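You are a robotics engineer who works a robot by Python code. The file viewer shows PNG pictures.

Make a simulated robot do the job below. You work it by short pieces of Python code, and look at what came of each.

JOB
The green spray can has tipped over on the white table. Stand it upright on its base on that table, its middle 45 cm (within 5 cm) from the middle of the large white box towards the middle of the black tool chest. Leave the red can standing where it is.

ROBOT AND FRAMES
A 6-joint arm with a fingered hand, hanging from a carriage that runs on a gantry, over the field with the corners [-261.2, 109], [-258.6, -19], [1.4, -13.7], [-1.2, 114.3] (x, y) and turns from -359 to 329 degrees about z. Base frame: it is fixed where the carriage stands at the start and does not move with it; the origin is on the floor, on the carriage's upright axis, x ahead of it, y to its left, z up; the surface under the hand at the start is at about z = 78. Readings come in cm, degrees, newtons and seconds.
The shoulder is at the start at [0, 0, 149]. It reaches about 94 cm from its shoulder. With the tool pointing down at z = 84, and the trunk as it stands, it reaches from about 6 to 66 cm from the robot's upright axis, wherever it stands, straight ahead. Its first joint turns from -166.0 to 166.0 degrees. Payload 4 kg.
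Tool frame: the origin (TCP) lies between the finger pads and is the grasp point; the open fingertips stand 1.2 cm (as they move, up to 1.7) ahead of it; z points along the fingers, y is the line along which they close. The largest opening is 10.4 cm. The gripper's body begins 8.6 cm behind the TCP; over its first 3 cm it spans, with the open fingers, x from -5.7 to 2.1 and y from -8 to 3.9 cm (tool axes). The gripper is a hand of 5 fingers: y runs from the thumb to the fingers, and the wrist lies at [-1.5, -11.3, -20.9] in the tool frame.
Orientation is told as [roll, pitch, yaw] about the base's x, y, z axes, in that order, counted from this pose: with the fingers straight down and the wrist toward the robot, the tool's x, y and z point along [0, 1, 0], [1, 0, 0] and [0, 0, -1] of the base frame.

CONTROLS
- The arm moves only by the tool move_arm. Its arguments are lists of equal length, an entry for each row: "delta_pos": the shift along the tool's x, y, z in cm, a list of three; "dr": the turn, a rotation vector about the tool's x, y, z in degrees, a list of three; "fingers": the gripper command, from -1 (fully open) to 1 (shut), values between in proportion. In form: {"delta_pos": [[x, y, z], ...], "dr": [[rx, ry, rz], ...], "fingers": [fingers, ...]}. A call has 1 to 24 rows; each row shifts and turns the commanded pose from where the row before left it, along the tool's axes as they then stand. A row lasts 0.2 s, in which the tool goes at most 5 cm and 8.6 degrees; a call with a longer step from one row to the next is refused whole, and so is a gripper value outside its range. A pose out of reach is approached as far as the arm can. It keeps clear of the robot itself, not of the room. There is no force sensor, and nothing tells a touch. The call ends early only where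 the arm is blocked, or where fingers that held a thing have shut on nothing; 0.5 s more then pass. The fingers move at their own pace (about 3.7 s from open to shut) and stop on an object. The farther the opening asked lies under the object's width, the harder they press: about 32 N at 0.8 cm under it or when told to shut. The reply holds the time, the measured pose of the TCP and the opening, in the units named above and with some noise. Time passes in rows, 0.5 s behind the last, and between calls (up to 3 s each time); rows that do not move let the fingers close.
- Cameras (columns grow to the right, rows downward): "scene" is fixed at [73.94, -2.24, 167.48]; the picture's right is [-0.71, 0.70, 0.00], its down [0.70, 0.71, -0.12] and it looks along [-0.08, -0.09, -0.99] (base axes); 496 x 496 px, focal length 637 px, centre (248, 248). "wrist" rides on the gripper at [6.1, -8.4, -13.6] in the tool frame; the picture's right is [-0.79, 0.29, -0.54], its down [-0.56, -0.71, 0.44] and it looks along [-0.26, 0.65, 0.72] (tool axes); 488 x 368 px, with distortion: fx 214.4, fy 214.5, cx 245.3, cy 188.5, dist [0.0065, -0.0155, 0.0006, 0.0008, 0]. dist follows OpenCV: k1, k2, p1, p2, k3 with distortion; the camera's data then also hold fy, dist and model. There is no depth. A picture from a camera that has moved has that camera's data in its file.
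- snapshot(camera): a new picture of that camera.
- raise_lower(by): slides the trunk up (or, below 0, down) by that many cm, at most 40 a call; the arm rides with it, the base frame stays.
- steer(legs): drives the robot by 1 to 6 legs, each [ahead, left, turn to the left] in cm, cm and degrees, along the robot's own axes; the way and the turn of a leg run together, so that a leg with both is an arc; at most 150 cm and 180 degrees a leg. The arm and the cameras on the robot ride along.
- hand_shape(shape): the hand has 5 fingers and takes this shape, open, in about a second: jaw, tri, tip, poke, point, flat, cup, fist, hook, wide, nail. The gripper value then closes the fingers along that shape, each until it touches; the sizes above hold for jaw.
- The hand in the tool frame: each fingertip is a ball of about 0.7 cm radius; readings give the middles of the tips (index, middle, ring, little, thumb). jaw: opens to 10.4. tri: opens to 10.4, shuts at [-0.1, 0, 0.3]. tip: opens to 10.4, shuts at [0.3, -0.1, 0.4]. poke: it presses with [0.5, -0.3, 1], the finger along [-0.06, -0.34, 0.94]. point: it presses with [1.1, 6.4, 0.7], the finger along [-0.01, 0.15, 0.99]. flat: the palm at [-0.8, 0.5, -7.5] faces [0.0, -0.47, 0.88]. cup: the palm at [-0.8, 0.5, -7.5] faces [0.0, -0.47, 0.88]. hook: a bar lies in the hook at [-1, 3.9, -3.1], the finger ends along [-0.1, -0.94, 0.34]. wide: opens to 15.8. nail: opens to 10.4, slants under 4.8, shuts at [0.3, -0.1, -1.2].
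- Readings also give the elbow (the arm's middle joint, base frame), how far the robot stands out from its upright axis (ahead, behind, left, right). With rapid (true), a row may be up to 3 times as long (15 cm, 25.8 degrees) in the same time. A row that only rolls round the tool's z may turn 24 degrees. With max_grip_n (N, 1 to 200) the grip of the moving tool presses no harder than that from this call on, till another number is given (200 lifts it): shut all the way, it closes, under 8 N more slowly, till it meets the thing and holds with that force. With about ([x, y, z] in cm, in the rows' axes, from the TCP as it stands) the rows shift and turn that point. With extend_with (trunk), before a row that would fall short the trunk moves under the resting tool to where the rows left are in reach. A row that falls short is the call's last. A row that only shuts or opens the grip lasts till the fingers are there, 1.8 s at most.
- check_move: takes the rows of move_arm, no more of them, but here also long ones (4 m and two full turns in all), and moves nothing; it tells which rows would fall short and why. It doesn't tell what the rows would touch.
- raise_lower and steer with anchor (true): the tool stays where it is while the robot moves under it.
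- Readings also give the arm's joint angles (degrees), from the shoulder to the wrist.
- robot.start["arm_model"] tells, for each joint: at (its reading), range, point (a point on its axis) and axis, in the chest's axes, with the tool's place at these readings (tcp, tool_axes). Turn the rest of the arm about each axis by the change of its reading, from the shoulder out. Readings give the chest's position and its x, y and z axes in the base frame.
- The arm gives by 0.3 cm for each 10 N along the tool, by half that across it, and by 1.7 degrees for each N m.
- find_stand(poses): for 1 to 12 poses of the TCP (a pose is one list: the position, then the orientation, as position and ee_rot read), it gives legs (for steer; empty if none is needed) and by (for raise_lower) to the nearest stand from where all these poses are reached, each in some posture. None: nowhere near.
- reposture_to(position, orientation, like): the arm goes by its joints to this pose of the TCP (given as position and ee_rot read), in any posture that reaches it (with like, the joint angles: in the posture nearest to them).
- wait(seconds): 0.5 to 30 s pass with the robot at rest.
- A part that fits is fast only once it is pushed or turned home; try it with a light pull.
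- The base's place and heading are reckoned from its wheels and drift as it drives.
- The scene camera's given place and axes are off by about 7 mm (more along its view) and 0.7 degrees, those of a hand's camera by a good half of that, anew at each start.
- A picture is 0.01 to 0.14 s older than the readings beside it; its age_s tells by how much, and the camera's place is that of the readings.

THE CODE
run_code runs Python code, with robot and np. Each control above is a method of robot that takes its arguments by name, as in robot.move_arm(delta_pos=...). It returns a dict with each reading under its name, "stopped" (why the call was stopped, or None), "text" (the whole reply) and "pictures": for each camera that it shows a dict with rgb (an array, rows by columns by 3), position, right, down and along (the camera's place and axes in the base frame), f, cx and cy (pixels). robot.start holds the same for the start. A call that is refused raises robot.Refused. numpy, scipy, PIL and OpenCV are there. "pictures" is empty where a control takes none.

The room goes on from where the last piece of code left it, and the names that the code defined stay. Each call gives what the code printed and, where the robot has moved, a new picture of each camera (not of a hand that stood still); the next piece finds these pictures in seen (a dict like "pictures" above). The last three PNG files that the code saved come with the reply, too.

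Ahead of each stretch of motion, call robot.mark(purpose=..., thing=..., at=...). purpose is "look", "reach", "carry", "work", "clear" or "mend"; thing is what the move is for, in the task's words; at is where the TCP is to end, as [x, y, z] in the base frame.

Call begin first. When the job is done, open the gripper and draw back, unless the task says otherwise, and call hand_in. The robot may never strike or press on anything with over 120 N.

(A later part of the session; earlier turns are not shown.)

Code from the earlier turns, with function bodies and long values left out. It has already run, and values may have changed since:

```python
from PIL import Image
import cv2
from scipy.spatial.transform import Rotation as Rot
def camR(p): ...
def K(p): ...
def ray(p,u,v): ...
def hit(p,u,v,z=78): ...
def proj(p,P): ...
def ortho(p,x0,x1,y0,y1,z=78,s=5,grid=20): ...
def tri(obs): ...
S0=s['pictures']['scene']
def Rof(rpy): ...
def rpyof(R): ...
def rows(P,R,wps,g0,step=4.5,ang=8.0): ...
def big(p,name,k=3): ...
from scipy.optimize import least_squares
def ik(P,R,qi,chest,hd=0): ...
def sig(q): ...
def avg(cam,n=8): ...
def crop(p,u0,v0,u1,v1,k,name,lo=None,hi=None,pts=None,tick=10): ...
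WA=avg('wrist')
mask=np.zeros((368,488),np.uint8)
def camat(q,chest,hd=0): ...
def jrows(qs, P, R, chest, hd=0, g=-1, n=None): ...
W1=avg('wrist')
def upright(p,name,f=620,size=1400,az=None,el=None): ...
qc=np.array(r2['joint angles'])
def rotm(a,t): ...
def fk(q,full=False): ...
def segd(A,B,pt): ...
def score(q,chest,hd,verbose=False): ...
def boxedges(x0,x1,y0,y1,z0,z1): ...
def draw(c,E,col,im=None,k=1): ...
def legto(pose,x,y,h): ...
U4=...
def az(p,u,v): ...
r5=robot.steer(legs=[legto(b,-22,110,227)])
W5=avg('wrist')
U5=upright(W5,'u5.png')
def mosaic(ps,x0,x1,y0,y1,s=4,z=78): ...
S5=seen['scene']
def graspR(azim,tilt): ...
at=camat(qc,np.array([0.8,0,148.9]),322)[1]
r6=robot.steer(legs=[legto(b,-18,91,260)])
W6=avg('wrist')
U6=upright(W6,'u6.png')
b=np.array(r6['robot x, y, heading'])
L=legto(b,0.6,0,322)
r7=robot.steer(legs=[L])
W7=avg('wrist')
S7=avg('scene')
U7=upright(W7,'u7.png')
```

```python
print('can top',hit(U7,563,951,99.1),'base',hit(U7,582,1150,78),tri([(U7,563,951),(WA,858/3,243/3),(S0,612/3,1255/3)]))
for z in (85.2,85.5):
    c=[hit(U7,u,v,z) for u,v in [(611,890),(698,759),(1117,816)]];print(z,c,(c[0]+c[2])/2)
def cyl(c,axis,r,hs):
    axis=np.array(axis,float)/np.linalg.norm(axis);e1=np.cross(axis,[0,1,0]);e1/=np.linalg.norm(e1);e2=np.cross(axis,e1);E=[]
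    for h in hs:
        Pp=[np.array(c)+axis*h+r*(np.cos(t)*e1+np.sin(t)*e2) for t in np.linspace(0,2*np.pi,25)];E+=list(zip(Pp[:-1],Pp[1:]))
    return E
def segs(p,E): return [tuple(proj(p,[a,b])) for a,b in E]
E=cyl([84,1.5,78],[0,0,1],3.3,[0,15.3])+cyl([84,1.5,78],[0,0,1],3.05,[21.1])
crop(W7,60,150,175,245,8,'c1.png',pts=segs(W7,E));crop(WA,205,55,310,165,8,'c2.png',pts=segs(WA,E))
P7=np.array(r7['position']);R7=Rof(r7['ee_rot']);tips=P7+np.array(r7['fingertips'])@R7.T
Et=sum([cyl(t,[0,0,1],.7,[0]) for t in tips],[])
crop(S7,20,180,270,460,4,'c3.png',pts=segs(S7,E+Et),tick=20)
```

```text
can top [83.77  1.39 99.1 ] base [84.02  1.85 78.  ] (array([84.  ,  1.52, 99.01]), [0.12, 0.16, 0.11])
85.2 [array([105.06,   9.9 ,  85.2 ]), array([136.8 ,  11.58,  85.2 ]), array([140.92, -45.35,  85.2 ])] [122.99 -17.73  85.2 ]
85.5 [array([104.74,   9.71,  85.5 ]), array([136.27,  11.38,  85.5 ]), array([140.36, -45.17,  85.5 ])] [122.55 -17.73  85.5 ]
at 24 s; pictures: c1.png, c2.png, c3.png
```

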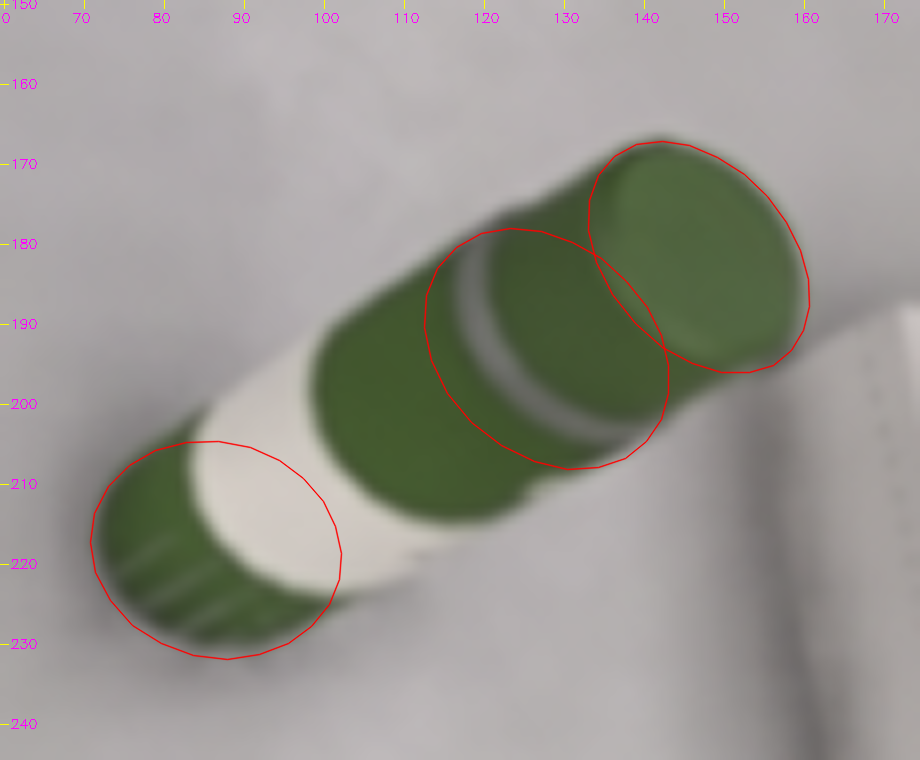

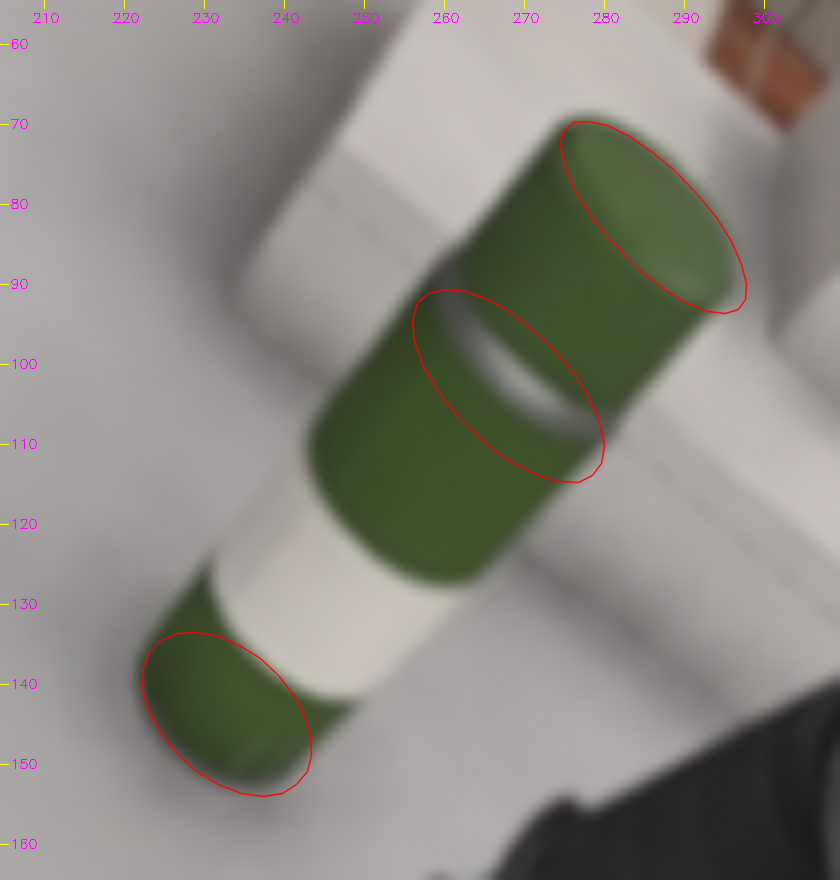

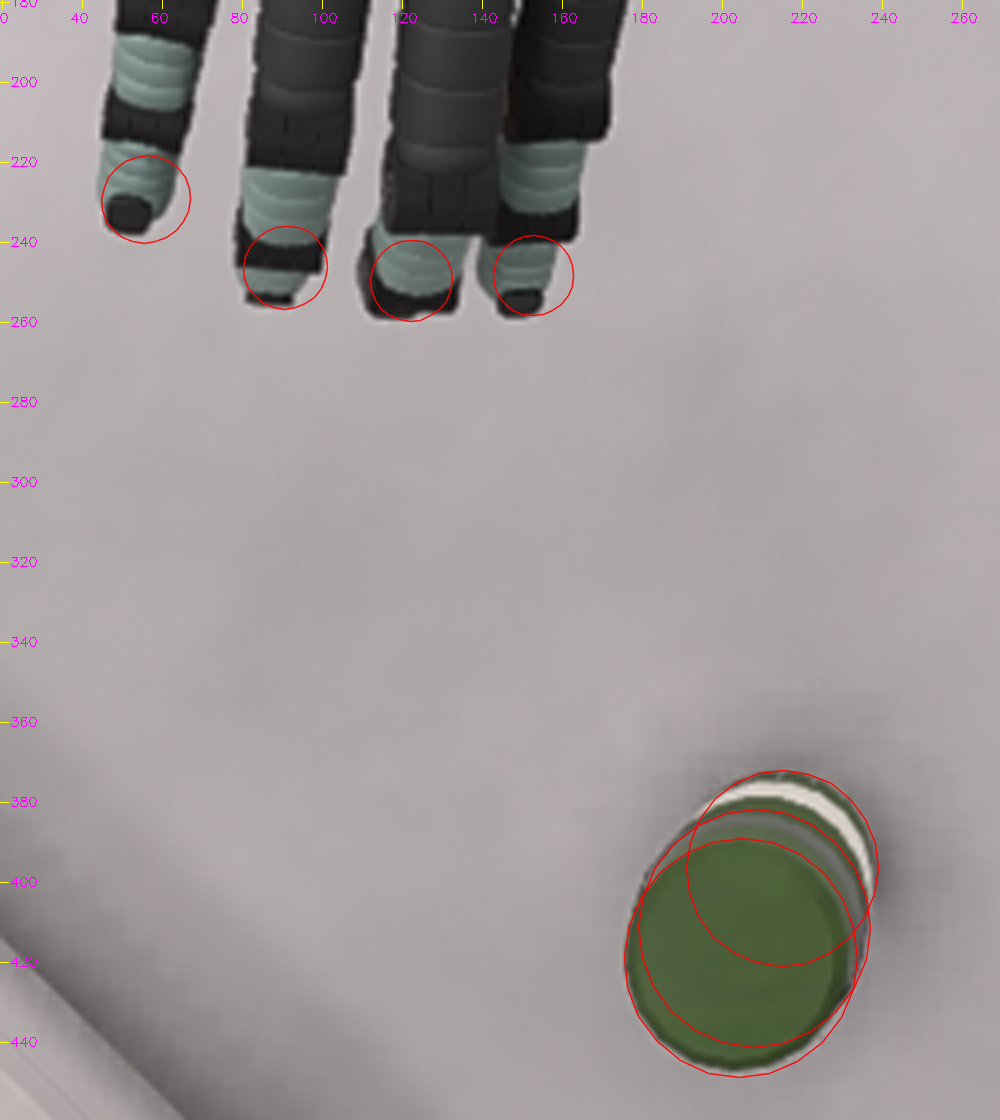

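```python
BOX=np.array([122.6,-17.9]);CH=np.array([-60.3,-12.]);dirv=(CH-BOX)/np.linalg.norm(CH-BOX);GOAL=BOX+45*dirv;CAN=np.array([84.0,1.5]);print(GOAL)
AZ=36;TILT=10;Rg=graspR(AZ,TILT);ap=np.array([np.cos(np.radians(AZ)),np.sin(np.radians(AZ)),0])
Pg=np.r_[CAN,90.0]+0.8*ap
def slerp(Ra,Rb,t): return Ra@Rot.from_rotvec(Rot.from_matrix(Ra.T@Rb).as_rotvec()*t).as_matrix()
def bez(C,t):
    C=[np.array(c,float) for c in C]
    while len(C)>1: C=[a+(b-a)*t for a,b in zip(C[:-1],C[1:])]
    return C[0]
def approach(P,R):
    pre=Pg-7.5*Rg[:,2];ang=np.degrees(np.linalg.norm(Rot.from_matrix(R.T@Rg).as_rotvec()));n=int(np.ceil(ang/7.8))
    w=[(bez([P,pre-7*Rg[:,2],pre],i/n),slerp(R,Rg,i/n),-1) for i in range(1,n+1)]
    w+=[(Pg-d*Rg[:,2],Rg,-1) for d in (6.1,4.6,3.1,1.7,0.6,0)]
    return w
def trace(w,q,ch,hd):
    for p,r,g in w:
        q,e=ik(p,r,q,ch,hd);J=fk(q,True)[2];t=p+np.array(r7['fingertips'])@r.T
        print(p,q.round(),round(e,2),round(sig(q),2),'z',(J[2:5,2]+ch[2]).round(1),'tip-can',round(np.linalg.norm(t[:,:2]-CAN,axis=1).min()-4,1),'tipz',t[:,2].min().round(1))
    return q
ch=np.array(r7['chest position'])-[0,0,25];hd=-38.3
w=approach(P7-[0,0,25],R7);q=trace(w,qc,ch,hd)
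Rp=graspR(25,TILT);ap2=np.array([np.cos(np.radians(25)),np.sin(np.radians(25)),0]);Pp=np.r_[GOAL,90]+.8*ap2
print();q=trace([(Pg+[0,0,4],Rg,1),(Pp+[0,0,4],Rp,1),(Pp,Rp,1),(Pp-7*ap2+[0,0,3],Rp,-1),(Pp-12*ap2+[0,0,12],Rp,-1),(Pp-13*ap2+[0,0,20],Rp,-1)],q,ch,hd)
```

```text
[ 77.62 -16.45]
[ 72.31 -14.76  97.02] [ -8.  60.   0.  47. -73. -37.   1.] 0.0 -0.23 z [108.3 111.8 112.4] tip-can 10.3 tipz 94.8
[ 72.47 -13.71  96.47] [ -8.  57.   0.  49. -71. -35.   6.] 0.0 -0.24 z [106.8 110.2 110.9] tip-can 9.5 tipz 93.9
[ 72.65 -12.69  95.93] [ -9.  55.   0.  52. -69. -32.  12.] 0.0 -0.25 z [105.2 108.5 109.3] tip-can 8.7 tipz 93.0
[ 72.87 -11.71  95.43] [ -9.  52.   0.  54. -66. -30.  17.] 0.0 -0.26 z [103.7 106.8 107.7] tip-can 8.1 tipz 92.3
[ 73.13 -10.77  94.95] [-10.  49.   0.  56. -63. -28.  22.] 0.0 -0.27 z [102.2 105.2 106.1] tip-can 7.5 tipz 91.6
[73.41 -9.87 94.5 ] [-11.  46.   0.  58. -60. -26.  27.] 0.0 -0.29 z [100.8 103.5 104.5] tip-can 7.0 tipz 91.1
[73.73 -9.   94.07] [-12.  44.   0.  61. -56. -24.  33.] 0.0 -0.3 z [ 99.4 101.9 103. ] tip-can 6.6 tipz 90.6
[74.08 -8.17 93.68] [-13.  41.   0.  62. -52. -22.  38.] 0.0 -0.31 z [ 98.2 100.4 101.5] tip-can 6.2 tipz 90.3
[74.46 -7.38 93.3 ] [-14.  39.   0.  64. -48. -21.  42.] 0.0 -0.32 z [ 97.1  99.  100.2] tip-can 5.9 tipz 90.0
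[74.87 -6.62 92.96] [-16.  37.   0.  66. -43. -19.  47.] 0.0 -0.33 z [96.1 97.6 98.9] tip-can 5.6 tipz 89.9
[75.32 -5.9  92.64] [-18.  35.   0.  67. -38. -18.  52.] 0.0 -0.34 z [95.2 96.4 97.7] tip-can 5.4 tipz 89.8
[75.8  -5.22 92.35] [-20.  33.   0.  68. -33. -17.  58.] 0.0 -0.35 z [94.5 95.4 96.6] tip-can 5.2 tipz 89.9
[76.31 -4.58 92.09] [-22.  32.   0.  68. -27. -16.  63.] 0.0 -0.35 z [94.  94.5 95.7] tip-can 5.1 tipz 90.0
[76.85 -3.97 91.85] [-25.  31.   0.  68. -22. -15.  68.] 0.0 -0.36 z [93.6 93.7 94.9] tip-can 4.9 tipz 89.1
[77.42 -3.4  91.64] [-27.  30.   0.  68. -16. -15.  73.] 0.0 -0.36 z [93.4 93.2 94.2] tip-can 4.8 tipz 88.1
[78.03 -2.87 91.46] [-30.  30.   0.  67. -10. -15.  79.] 0.0 -0.36 z [93.3 92.8 93.8] tip-can 4.6 tipz 87.1
[78.67 -2.37 91.3 ] [-33.  30.   0.  66.  -4. -15.  84.] 0.0 -0.36 z [93.4 92.5 93.5] tip-can 4.4 tipz 86.2
[79.79 -1.56 91.06] [-34.  32.   0.  63.  -3. -13.  84.] 0.0 -0.35 z [94.2 92.5 93.2] tip-can 3.5 tipz 86.0
[80.98 -0.69 90.8 ] [-35.  35.   0.  58.  -2. -11.  84.] 0.0 -0.32 z [95.2 92.6 92.9] tip-can 2.7 tipz 85.7
[82.18  0.18 90.54] [-36.  37.   0.  53.  -1.  -8.  84.] 0.0 -0.29 z [96.3 92.7 92.7] tip-can 2.1 tipz 85.5
[83.29  0.99 90.3 ] [-37.  40.   0.  48.  -0.  -6.  84.] 0.0 -0.26 z [97.6 92.8 92.4] tip-can 1.8 tipz 85.2
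[84.17  1.62 90.1 ] [-38.  42.   0.  43.   1.  -3.  84.] 0.0 -0.23 z [98.7 92.9 92.3] tip-can 1.8 tipz 85.0
[84.65  1.97 90.  ] [-38.  44.   0.  40.   1.  -2.  84.] 0.0 -0.21 z [99.5 93.  92.2] tip-can 1.8 tipz 84.9

[84.65  1.97 94.  ] [-38.  42.   0.  50.   1. -10.  84.] 0.0 -0.28 z [98.6 95.9 96.2] tip-can 1.8 tipz 88.9
[ 78.35 -16.11  94.  ] [-23.  32.   0.  67.  -3. -18.  84.] 0.0 -0.37 z [94.3 94.8 96.2] tip-can 10.6 tipz 88.9
[ 78.35 -16.11  90.  ] [-23.  33.   0.  60.  -3. -11.  84.] 0.0 -0.33 z [94.3 91.8 92.2] tip-can 10.6 tipz 84.9
[ 72.   -19.07  93.  ] [-17.  24.   0.  80.  -9. -22.  86.] 0.0 -0.41 z [91.  93.3 95.2] tip-can 16.8 tipz 87.9
[ 67.47 -21.18 102.  ] [-11.  23.   0.  99. -18. -38.  93.] 0.0 -0.32 z [ 90.7 100.3 104.2] tip-can 21.6 tipz 96.9
[ 66.57 -21.61 110.  ] [ -9.  29.   0. 106. -26. -50. 102.] 0.0 -0.24 z [ 92.7 107.2 112.2] tip-can 22.5 tipz 104.9
at 24 s; pictures: none, as the robot has not moved
```

```python
robot.mark(purpose='reach',thing='green spray can',at=[float(x) for x in Pg.round(1)])
r8=robot.raise_lower(by=-25);print(r8['stopped'],r8['position'],r8['ee_rot'],r8['chest position'])
P8=np.array(r8['position']);R8=Rof(r8['ee_rot'])
m=rows(P8,R8,approach(P8,R8),-1);ck=robot.check_move(**m)['text'];print(len(m['dr']),ck)
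assert ck.startswith('every') and r8['stopped'] is None
r9=robot.move_arm(**m);print(r9['text'])
W9=avg('wrist',4);S9=avg('scene',4)
crop(S9,130,250,380,496,4,'c3.png',tick=20);big(W9,'w9.png',2)
```

```text
None [72.15, -15.75, 97.61] [-21.1, -15.5, 52.9] [0.65, -0.62, 124.01]
23 every row is in reach
fingertips at the last pose, as now bent (base frame): [[88.4, -2.4, 91.1], [88.3, -2.7, 89.0], [87.7, -3.1, 87.0], [85.7, -4.1, 84.9], [81.3, 6.8, 90.0]]
time: 32.3
position: [84.58, 1.99, 89.88]
ee_rot: [79.9, -0.2, -54.0]
finger_gap: 10.37
shape: jaw
fingertips: [[1.13, 5.81, 0.28], [-0.98, 5.91, 0.35], [-3.11, 5.84, 0.05], [-5.47, 5.54, -1.85], [0.03, -5.93, 0.18]]
joint angles: [-37.8, 43.8, 0.0, 39.7, 1.0, -1.4, 83.9]
elbow: [29.38, -0.5, 99.38]
joints allow a turn about the tool's z of: [70.0, -20.0]
trunk travel left (down, up): [-19.0, 40.8]
robot x, y, heading: [0.64, -0.58, -38.5]
stands out: [71.4, 10.0, 56.7, 9.9]
chest position: [0.65, -0.63, 124.0]
chest axes: [[0.7858, -0.6184, 0.0], [0.6184, 0.7858, 0.0], [0.0, 0.0, 1.0]]
at 32 s; pictures: scene, wrist, c3.png, w9.png
```

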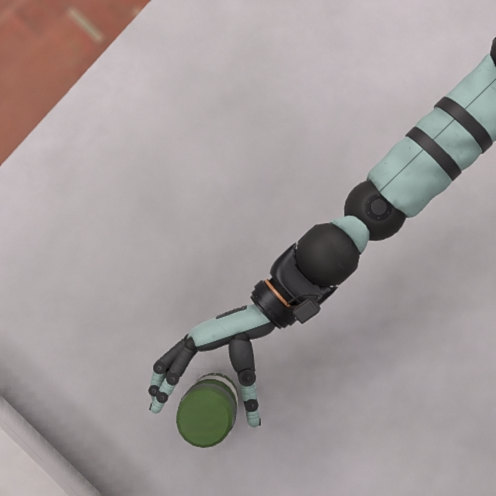

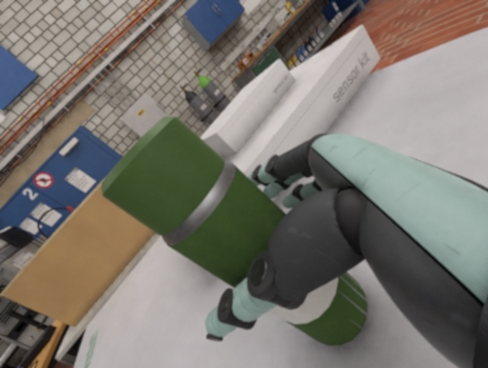

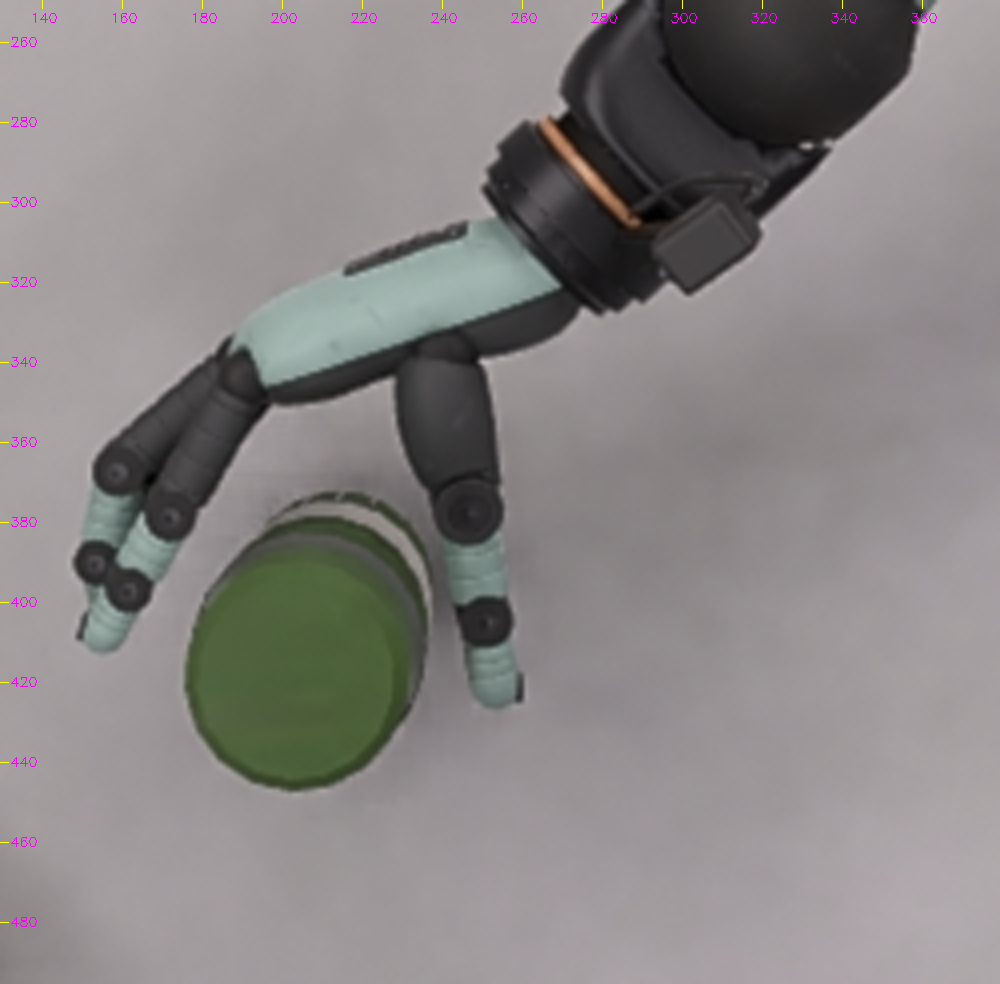

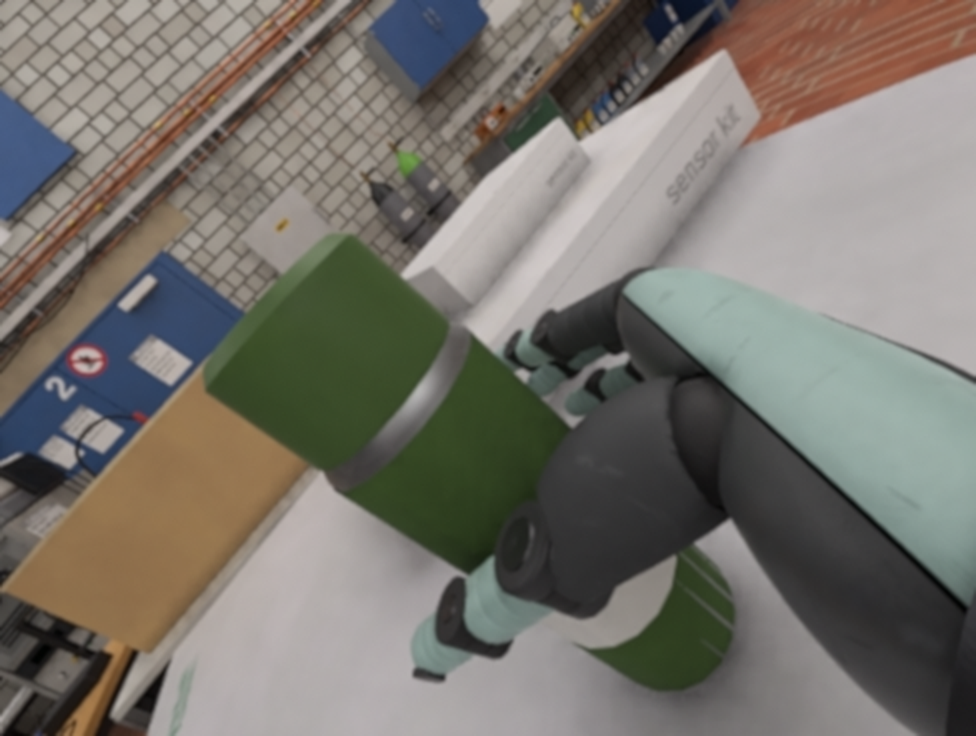

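```python
r10=robot.move_arm(delta_pos=[[0,-0.3,0],[0,0,0]],dr=[[0,0,0]]*2,fingers=[-0.9,1],max_grip_n=20);print(r10['text'])
W10=avg('wrist',4);S10=avg('scene',4)
E=cyl([84,1.5,78],[0,0,1],3.3,[0,16.2])+cyl([84,1.5,78],[0,0,1],3.0,[21.1])
crop(S10,130,250,380,496,4,'c3.png',tick=20,pts=segs(S10,E));big(W10,'w10.png',2)
```

```text
time: 34.9
position: [84.46, 2.21, 90.02]
ee_rot: [79.9, -0.2, -53.9]
finger_gap: 6.51
shape: jaw
fingertips: [[0.89, 4.27, 0.7], [-1.02, 3.98, 0.46], [-2.95, 4.01, 0.0], [-5.09, 3.83, -1.15], [0.14, -3.37, 0.28]]
joint angles: [-38.1, 43.0, 0.0, 41.3, 1.2, -2.3, 83.9]
elbow: [29.2, -0.92, 98.8]
joints allow a turn about the tool's z of: [70.0, -20.0]
trunk travel left (down, up): [-19.0, 40.8]
robot x, y, heading: [0.64, -0.58, -38.5]
stands out: [69.9, 10.0, 56.6, 9.9]
chest position: [0.66, -0.62, 124.01]
chest axes: [[0.7859, -0.6184, 0.0], [0.6184, 0.7859, 0.0001], [0.0, -0.0001, 1.0]]
at 35 s; pictures: scene, wrist, c3.png, w10.png
```

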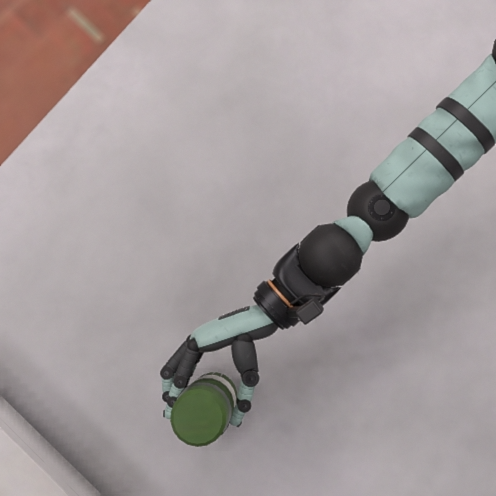

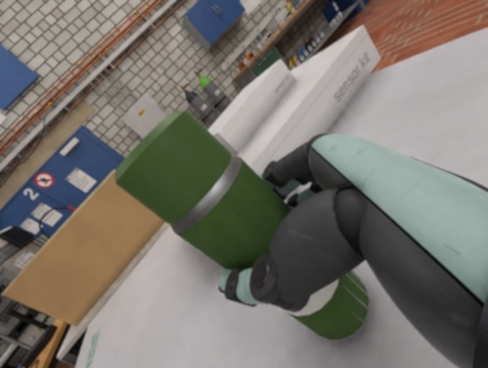

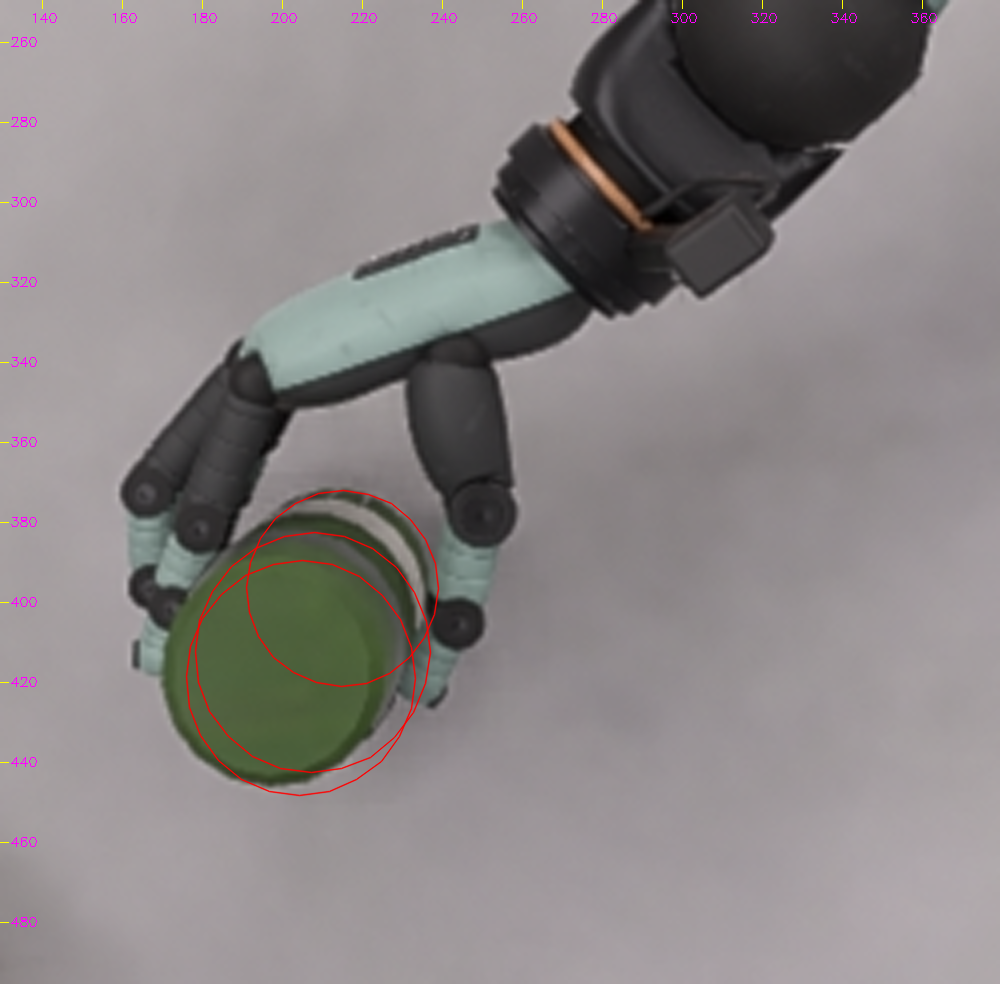

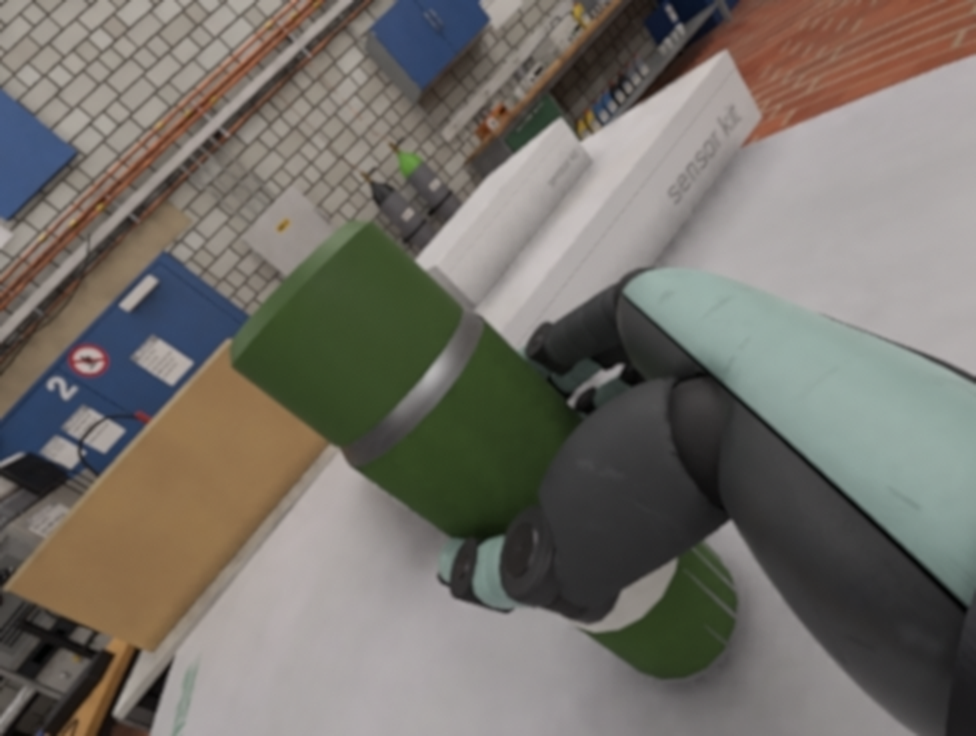

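```python
P10=np.array(r10['position']);R10=Rof(r10['ee_rot'])
ax=np.array([0.39,-0.52,21.1]);ax/=np.linalg.norm(ax)
cb_t=R10.T@(np.array([84,1.5,78.1])-P10)
def align(a,b):
    v=np.cross(a,b);return Rot.from_rotvec(v/np.linalg.norm(v)*np.arccos(np.clip(a@b,-1,1))).as_matrix()
Z=np.array([0,0,1.])
Rp=rotm(Z,np.radians(-11))@align(ax,Z)@R10
Pp=np.r_[GOAL,78+1.8]-Rp@cb_t
n=14;w=[]
for i in range(1,n+1):
    t=i/n;t=0.5*t+0.5*(3*t*t-2*t**3);sm=3*t*t-2*t**3
    w.append((bez([P10,P10+[0,0,5.5],Pp+[0,0,3.5],Pp],t),slerp(R10,Rp,sm),1))
m=rows(P10,R10,w,1);ck=robot.check_move(**m)['text'];print(ck);assert ck.startswith('every')
robot.mark(purpose='carry',thing='green spray can',at=[float(x) for x in (Pp-[0,0,1.8]).round(1)])
r11=robot.move_arm(**m);print(r11['text'],Pp,rpyof(Rp))
W11=avg('wrist',4);S11=avg('scene',4)
E=cyl(np.r_[GOAL,79.8],Z,3.3,[0,16.2])+cyl(np.r_[GOAL,79.8],Z,3.0,[21.1])
crop(S11,50,130,270,330,5,'c3.png',tick=20,pts=segs(S11,E))
Image.fromarray(np.hstack([W11['rgb'],(W10['rgb']//2+W11['rgb']//2)])).resize((1952,736),Image.LANCZOS).save('w11.png')
```

```text
every row is in reach
fingertips at the last pose, as now bent (base frame): [[80.7, -19.1, 92.6], [79.9, -19.0, 90.8], [79.4, -19.5, 89.0], [77.9, -20.1, 87.0], [76.9, -12.3, 91.6]]
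time: 38.2
position: [78.07, -15.55, 91.89]
ee_rot: [80.0, -1.8, -65.1]
finger_gap: 4.59
shape: jaw
fingertips: [[0.84, 3.5, 0.55], [-1.04, 2.33, 0.25], [-2.83, 3.33, 0.06], [-5.09, 3.83, -1.15], [0.1, -2.23, 0.12]]
joint angles: [-24.0, 31.3, 0.0, 64.9, -1.6, -13.0, 82.7]
elbow: [22.84, -6.27, 93.77]
joints allow a turn about the tool's z of: [70.0, -40.0]
trunk travel left (down, up): [-19.0, 40.8]
robot x, y, heading: [0.64, -0.58, -38.5]
stands out: [74.4, 9.7, 38.6, 9.4]
chest position: [0.65, -0.62, 124.01]
chest axes: [[0.7858, -0.6185, 0.0], [0.6185, 0.7858, 0.0001], [0.0, -0.0001, 1.0]] [ 78.05 -15.51  91.71] [ 79.92  -1.96 -64.9 ]
at 38 s; pictures: scene, wrist, c3.png, w11.png
```

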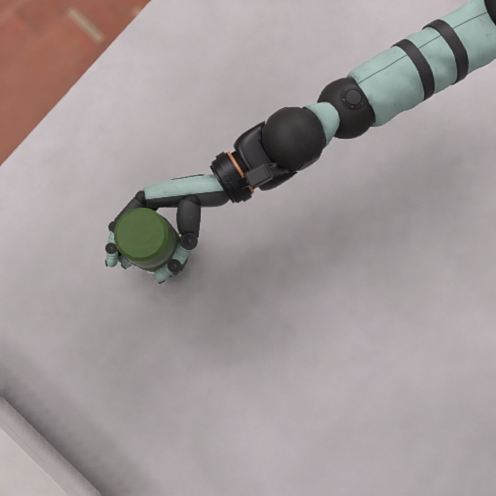

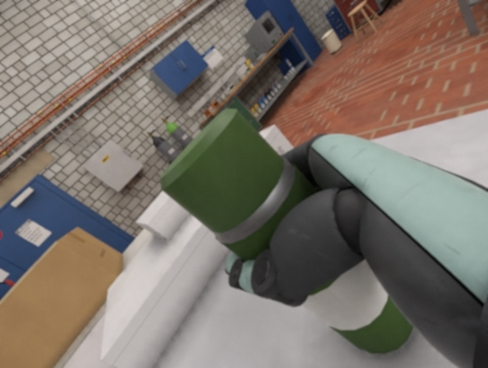

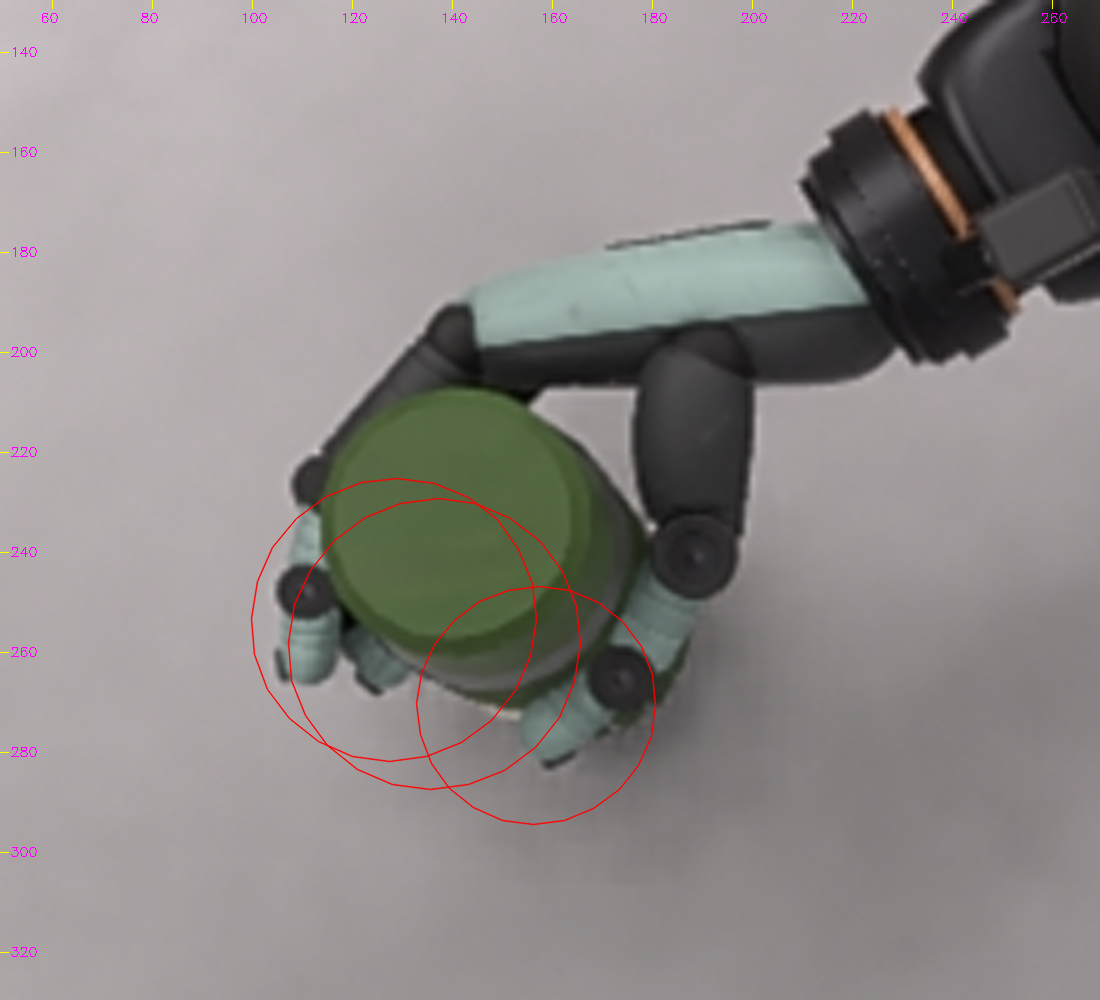

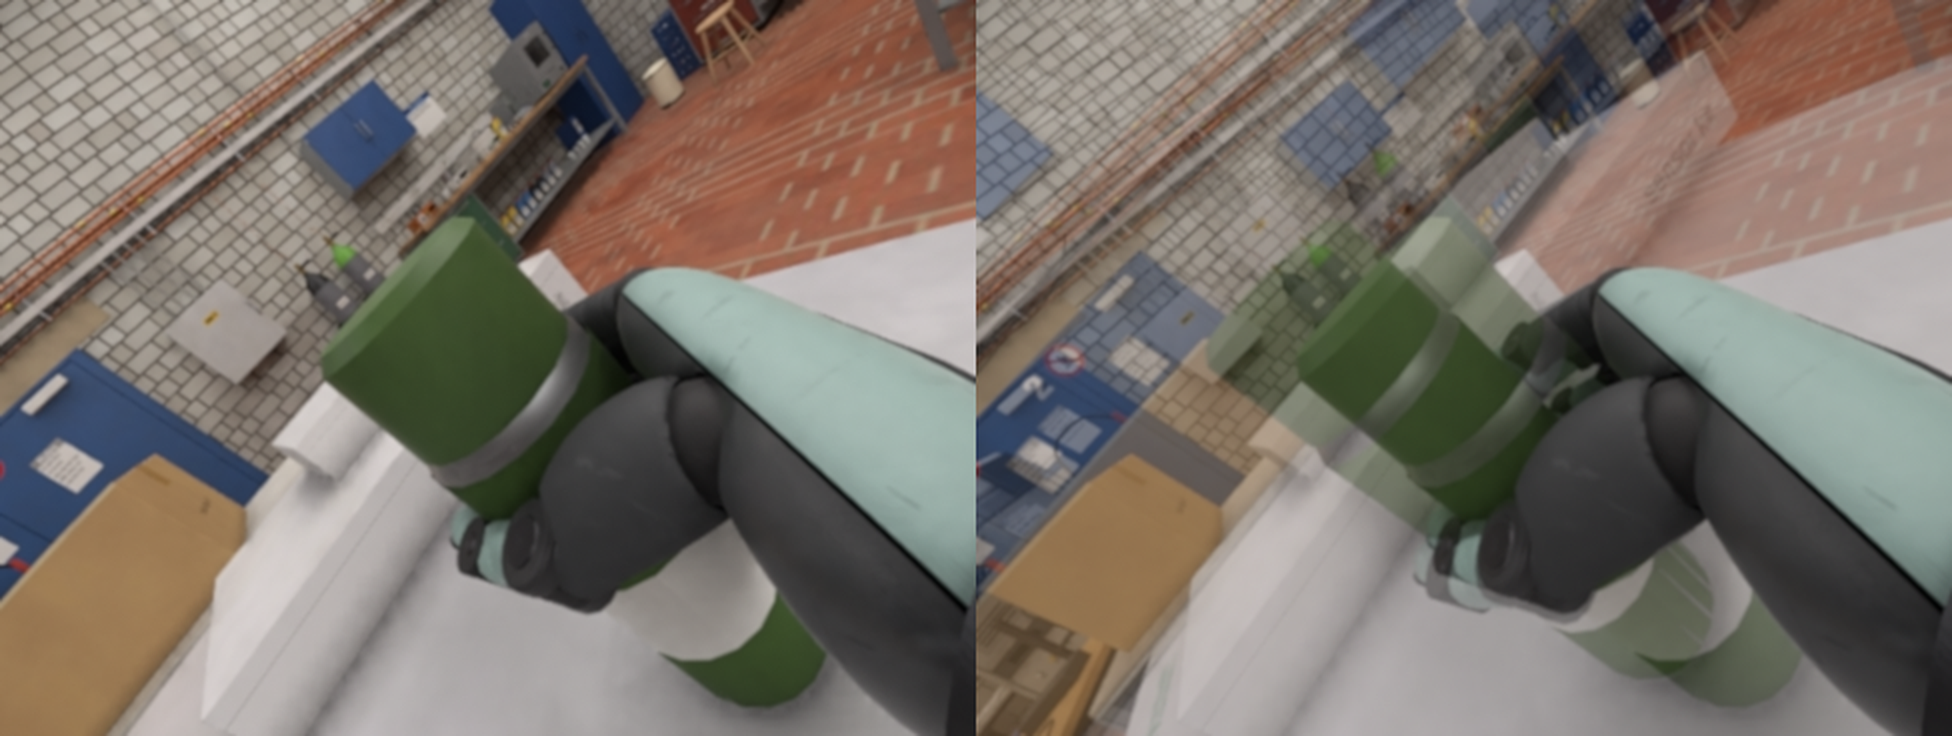

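```python
W11b=avg('wrist',4);S11b=avg('scene',4)
print('still?',np.abs(W11b['rgb'].astype(float)-W11['rgb']).mean())
def greenness(p):
    a=p['rgb'].astype(np.float32);return cv2.GaussianBlur(a[...,1]-0.5*(a[...,0]+a[...,2]),(0,0),0.5)
def edgepts(p,roi):
    g=cv2.resize(greenness(p),None,fx=4,fy=4,interpolation=cv2.INTER_CUBIC);mk=(g>12).astype(np.uint8)
    cs,_=cv2.findContours(mk,cv2.RETR_EXTERNAL,cv2.CHAIN_APPROX_NONE)
    Q=np.vstack([c[::4,0] for c in cs if cv2.contourArea(c)>300]);Q=(Q+.5)/4-.5
    return Q[(Q[:,0]>roi[0])&(Q[:,0]<roi[2])&(Q[:,1]>roi[1])&(Q[:,1]<roi[3])]
for p,roi,nm,k in [(W9,(90,100,420,360),'a.png',4),(W11b,(140,90,440,365),'b.png',4),(S11b,(95,190,205,295),'c.png',9)]:
    Q=edgepts(p,roi);crop(p,*roi,k,nm,pts=[(a,a+.2) for a in Q],tick=20 if k==4 else 10)
```

```text
still? 6.033564608576859
at 38 s; pictures: a.png, b.png, c.png
```

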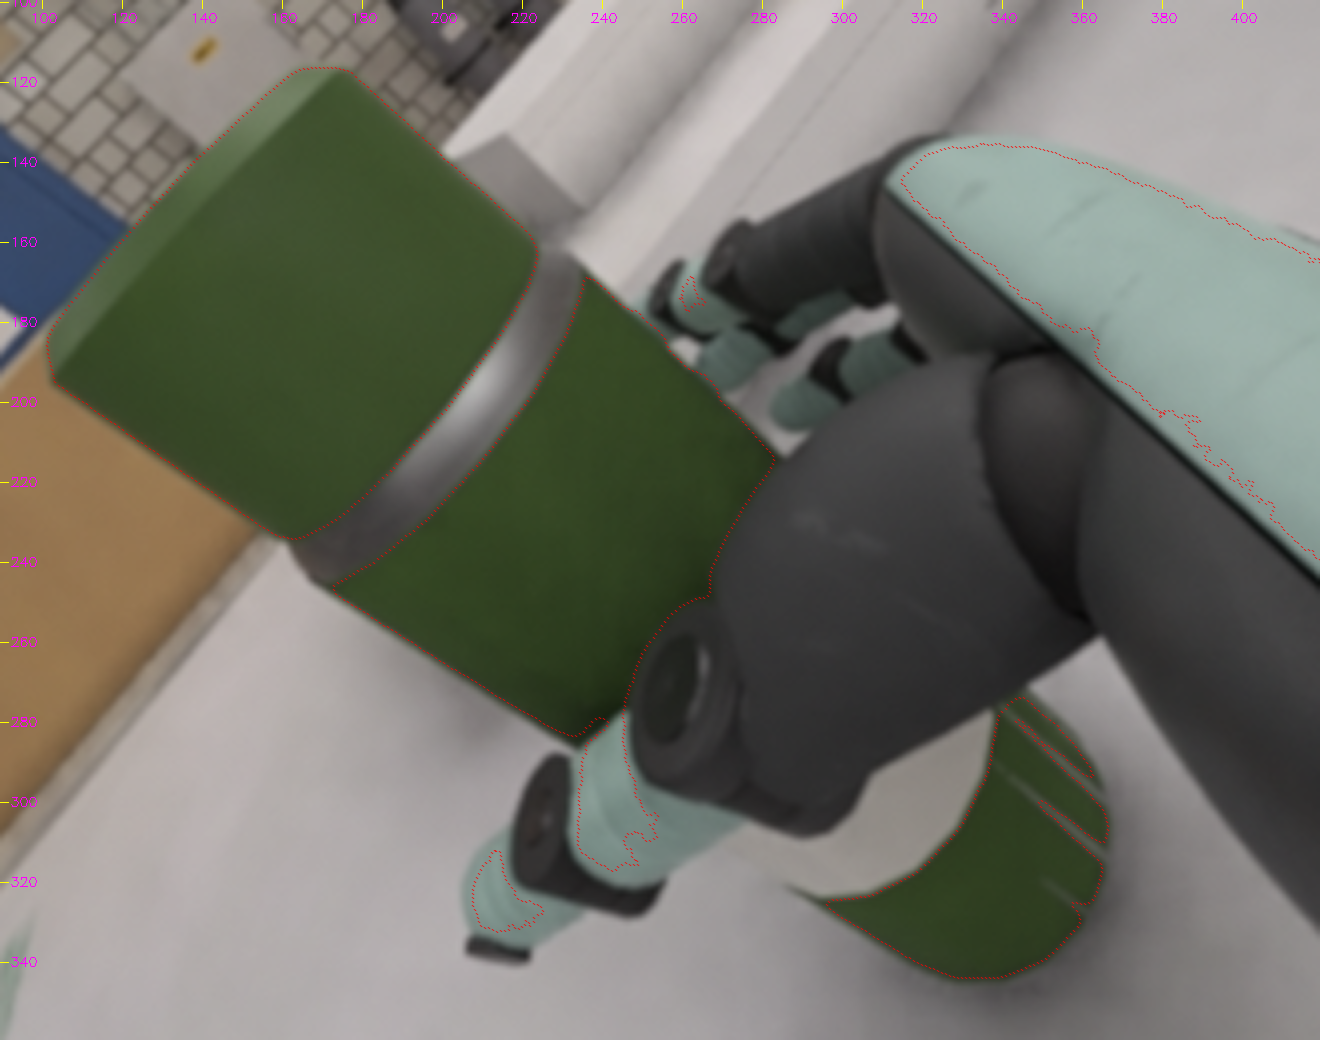

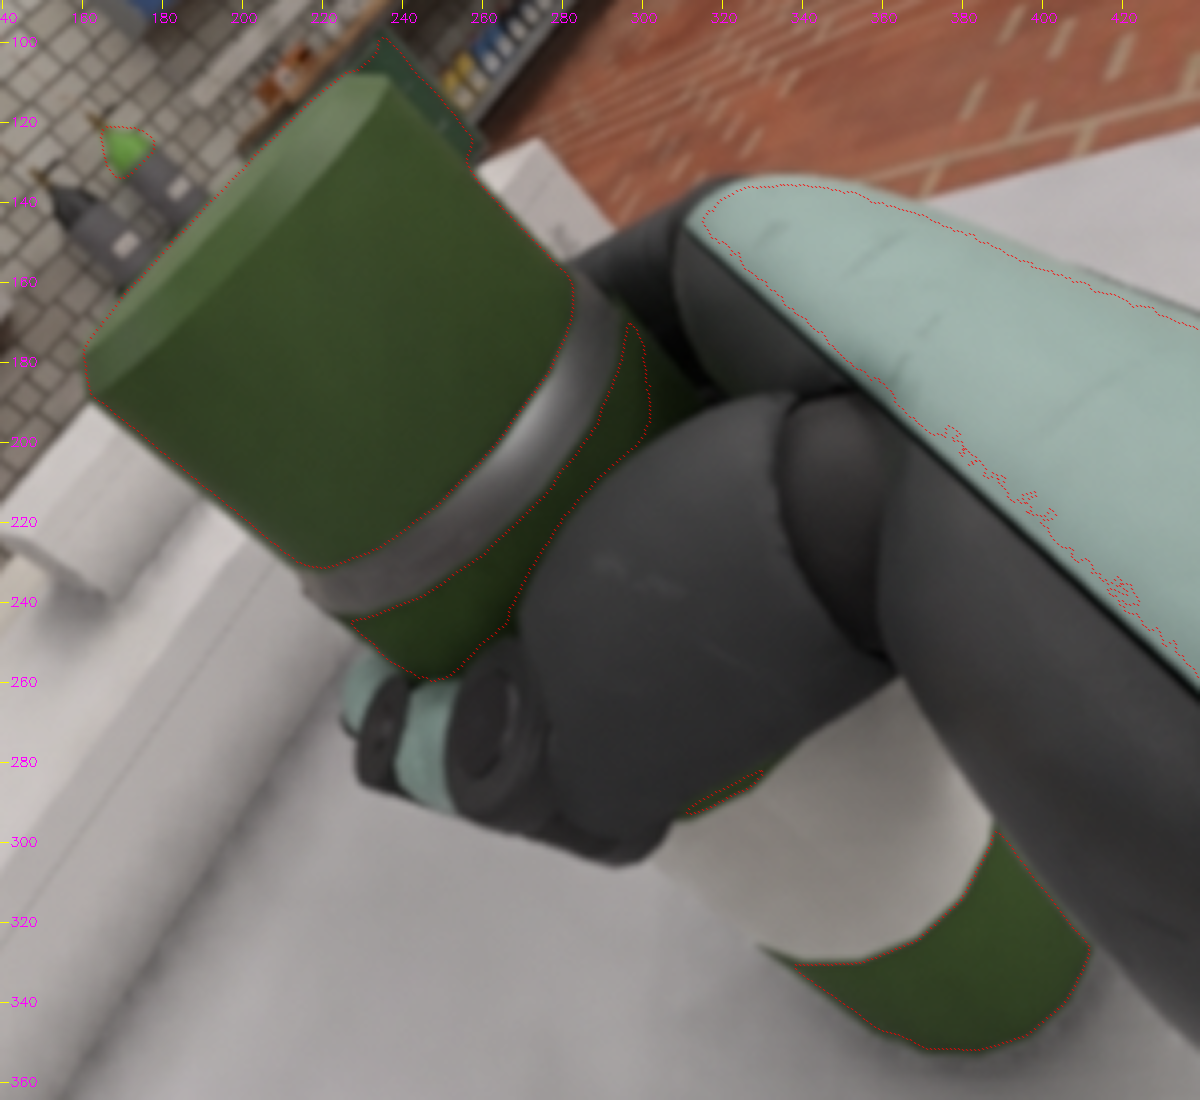

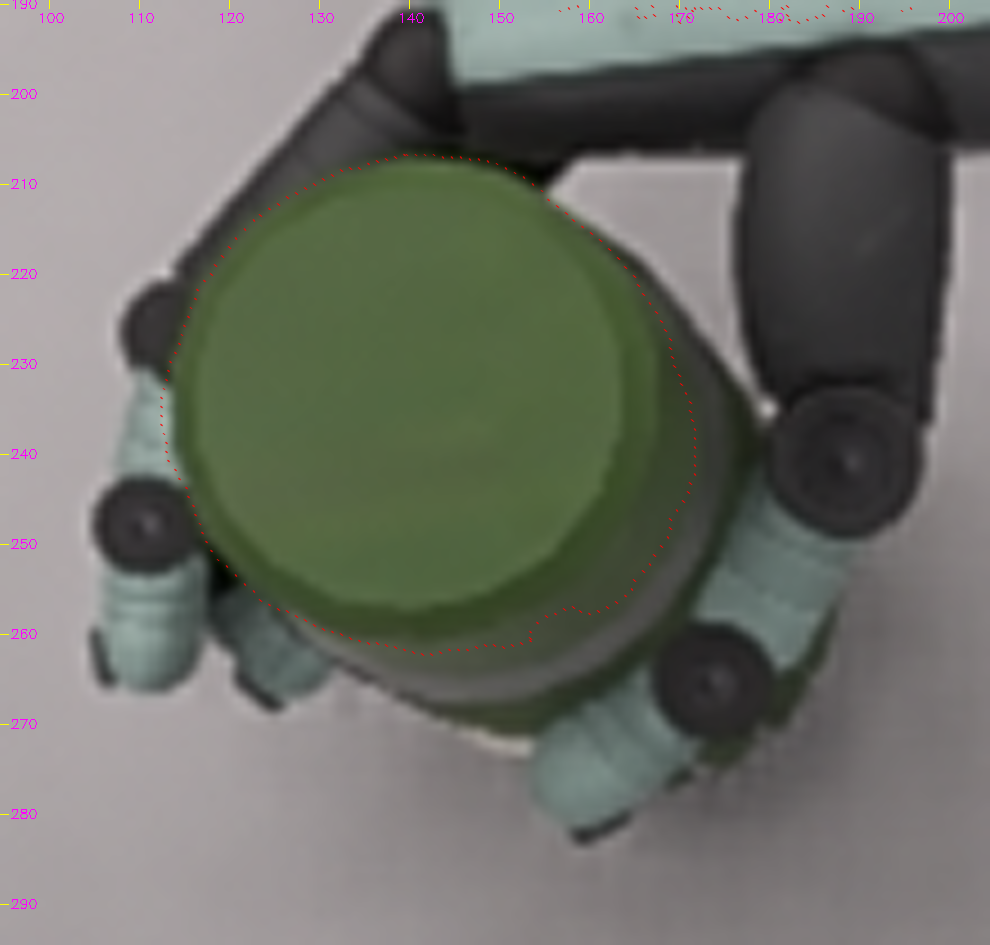

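```python
def px(o,k,L): return [(o[0]+x/k-.5,o[1]+y/k-.5) for x,y in L]
F9={k:px((90,100),4,v) for k,v in dict(cs=[(52,385),(150,452),(275,537),(355,72),(440,150),(532,240)],bs=[(335,592),(450,668),(570,745),(820,905),(920,965),(585,265),(690,365),(780,455),(1025,690)],cb=[(300,540),(370,495),(440,420),(500,330),(535,265)],bt=[(345,585),(430,520),(510,430),(570,330),(583,285)],lb=[(820,898),(870,893),(920,868),(960,825),(985,770),(997,715)],bo=[(950,979),(1000,979),(1045,960),(1085,920),(1107,860),(1108,810)],tp=[(70,305),(120,235),(190,158),(260,95)]).items()}
F11={k:px((140,90),4,v) for k,v in dict(cs=[(90,402),(190,480),(295,561),(395,80),(480,172),(568,264)],bs=[(345,625),(375,648),(765,948),(830,996),(868,1025),(620,300)],cb=[(320,568),(385,545),(460,487),(525,410),(565,335),(573,290)],bt=[(360,618),(440,585),(520,515),(590,425),(622,345)],lb=[(805,962),(862,962),(918,938),(965,893),(993,835)],bo=[(925,1049),(980,1052),(1030,1036),(1068,1002),(1091,955)],tp=[(105,315),(160,245),(230,168),(300,103)]).items()}
def resid(W,F,S,top,c,a,g,dc):
    W=dict(W);W['position']=W['position']+camR(W).T@dc
    a=a/np.linalg.norm(a);e1=np.cross(a,[0,1,0]);e1/=np.linalg.norm(e1);e2=np.cross(a,e1);out=[]
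    rc,rb,hcb,hbt,hlb,hbo,htp,rt=g
    for key,r in (('cs',rc),('bs',rb)):
        for u,v in F[key]:
            n=np.cross(ray(W,u,v),a);out.append((abs(n@(c-W['position']))/np.linalg.norm(n)-r)*14)
    t=np.linspace(0,2*np.pi,721)[:,None]
    for key,r,h in (('cb',rc,hcb),('bt',rb,hbt),('lb',rb,hlb),('bo',rb,hbo),('tp',rt,htp)):
        uv=proj(W,c+a*h+r*(np.cos(t)*e1+np.sin(t)*e2))
        for q_ in F[key]:
            i=np.argmin(np.linalg.norm(uv[:-1]-q_,axis=1));d=uv[i+1]-uv[i];e=np.array(q_)-uv[i];out.append((d[0]*e[1]-d[1]*e[0])/np.linalg.norm(d))
    return np.r_[out,2*(proj(S,c+a*htp)[0]-top)]
def f(x):
    g=x[:8];dc=x[8:11]
    return np.r_[resid(W9,F9,S9,(203.3,417.5),np.r_[x[11:13],78],Z,g,dc),resid(W11b,F11,S11b,(139.8,232.9),x[13:16],np.r_[x[16:18],1],g,dc),dc/0.3,(g[5]-.35)/.2]
o=least_squares(f,[3,3.3,17,16.2,4.5,.3,21.1,2.55,0,0,0,84,1.5,75.5,-17.5,78.3,0,0])
print(o.x,'rms',np.sqrt((o.fun**2).mean()));cb=o.x[13:16];ca=np.r_[o.x[16:18],1];ca/=np.linalg.norm(ca)
print('base',cb,'lean deg',np.degrees(o.x[16:18]),'lowest rim',cb[2]-3.0*np.hypot(*ca[:2]))
E=cyl(cb,ca,3.3,[.3,o.x[4],o.x[3]])+cyl(cb,ca,o.x[7],[o.x[6]])
crop(W11b,140,90,440,365,4,'b.png',pts=segs(W11b,E),tick=20);crop(S11b,95,190,205,295,8,'c.png',pts=segs(S11b,E))
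```

```text
[  2.92   3.15  16.55  15.8    4.79   0.32  20.64   2.     0.64  -0.3    1.1   84.1    1.42  75.19 -17.91  78.08   0.     0.01] rms 0.7252469076323135
base [ 75.19 -17.91  78.08] lean deg [0.14 0.48] lowest rim 78.05396927481662
at 38 s; pictures: b.png, c.png
```

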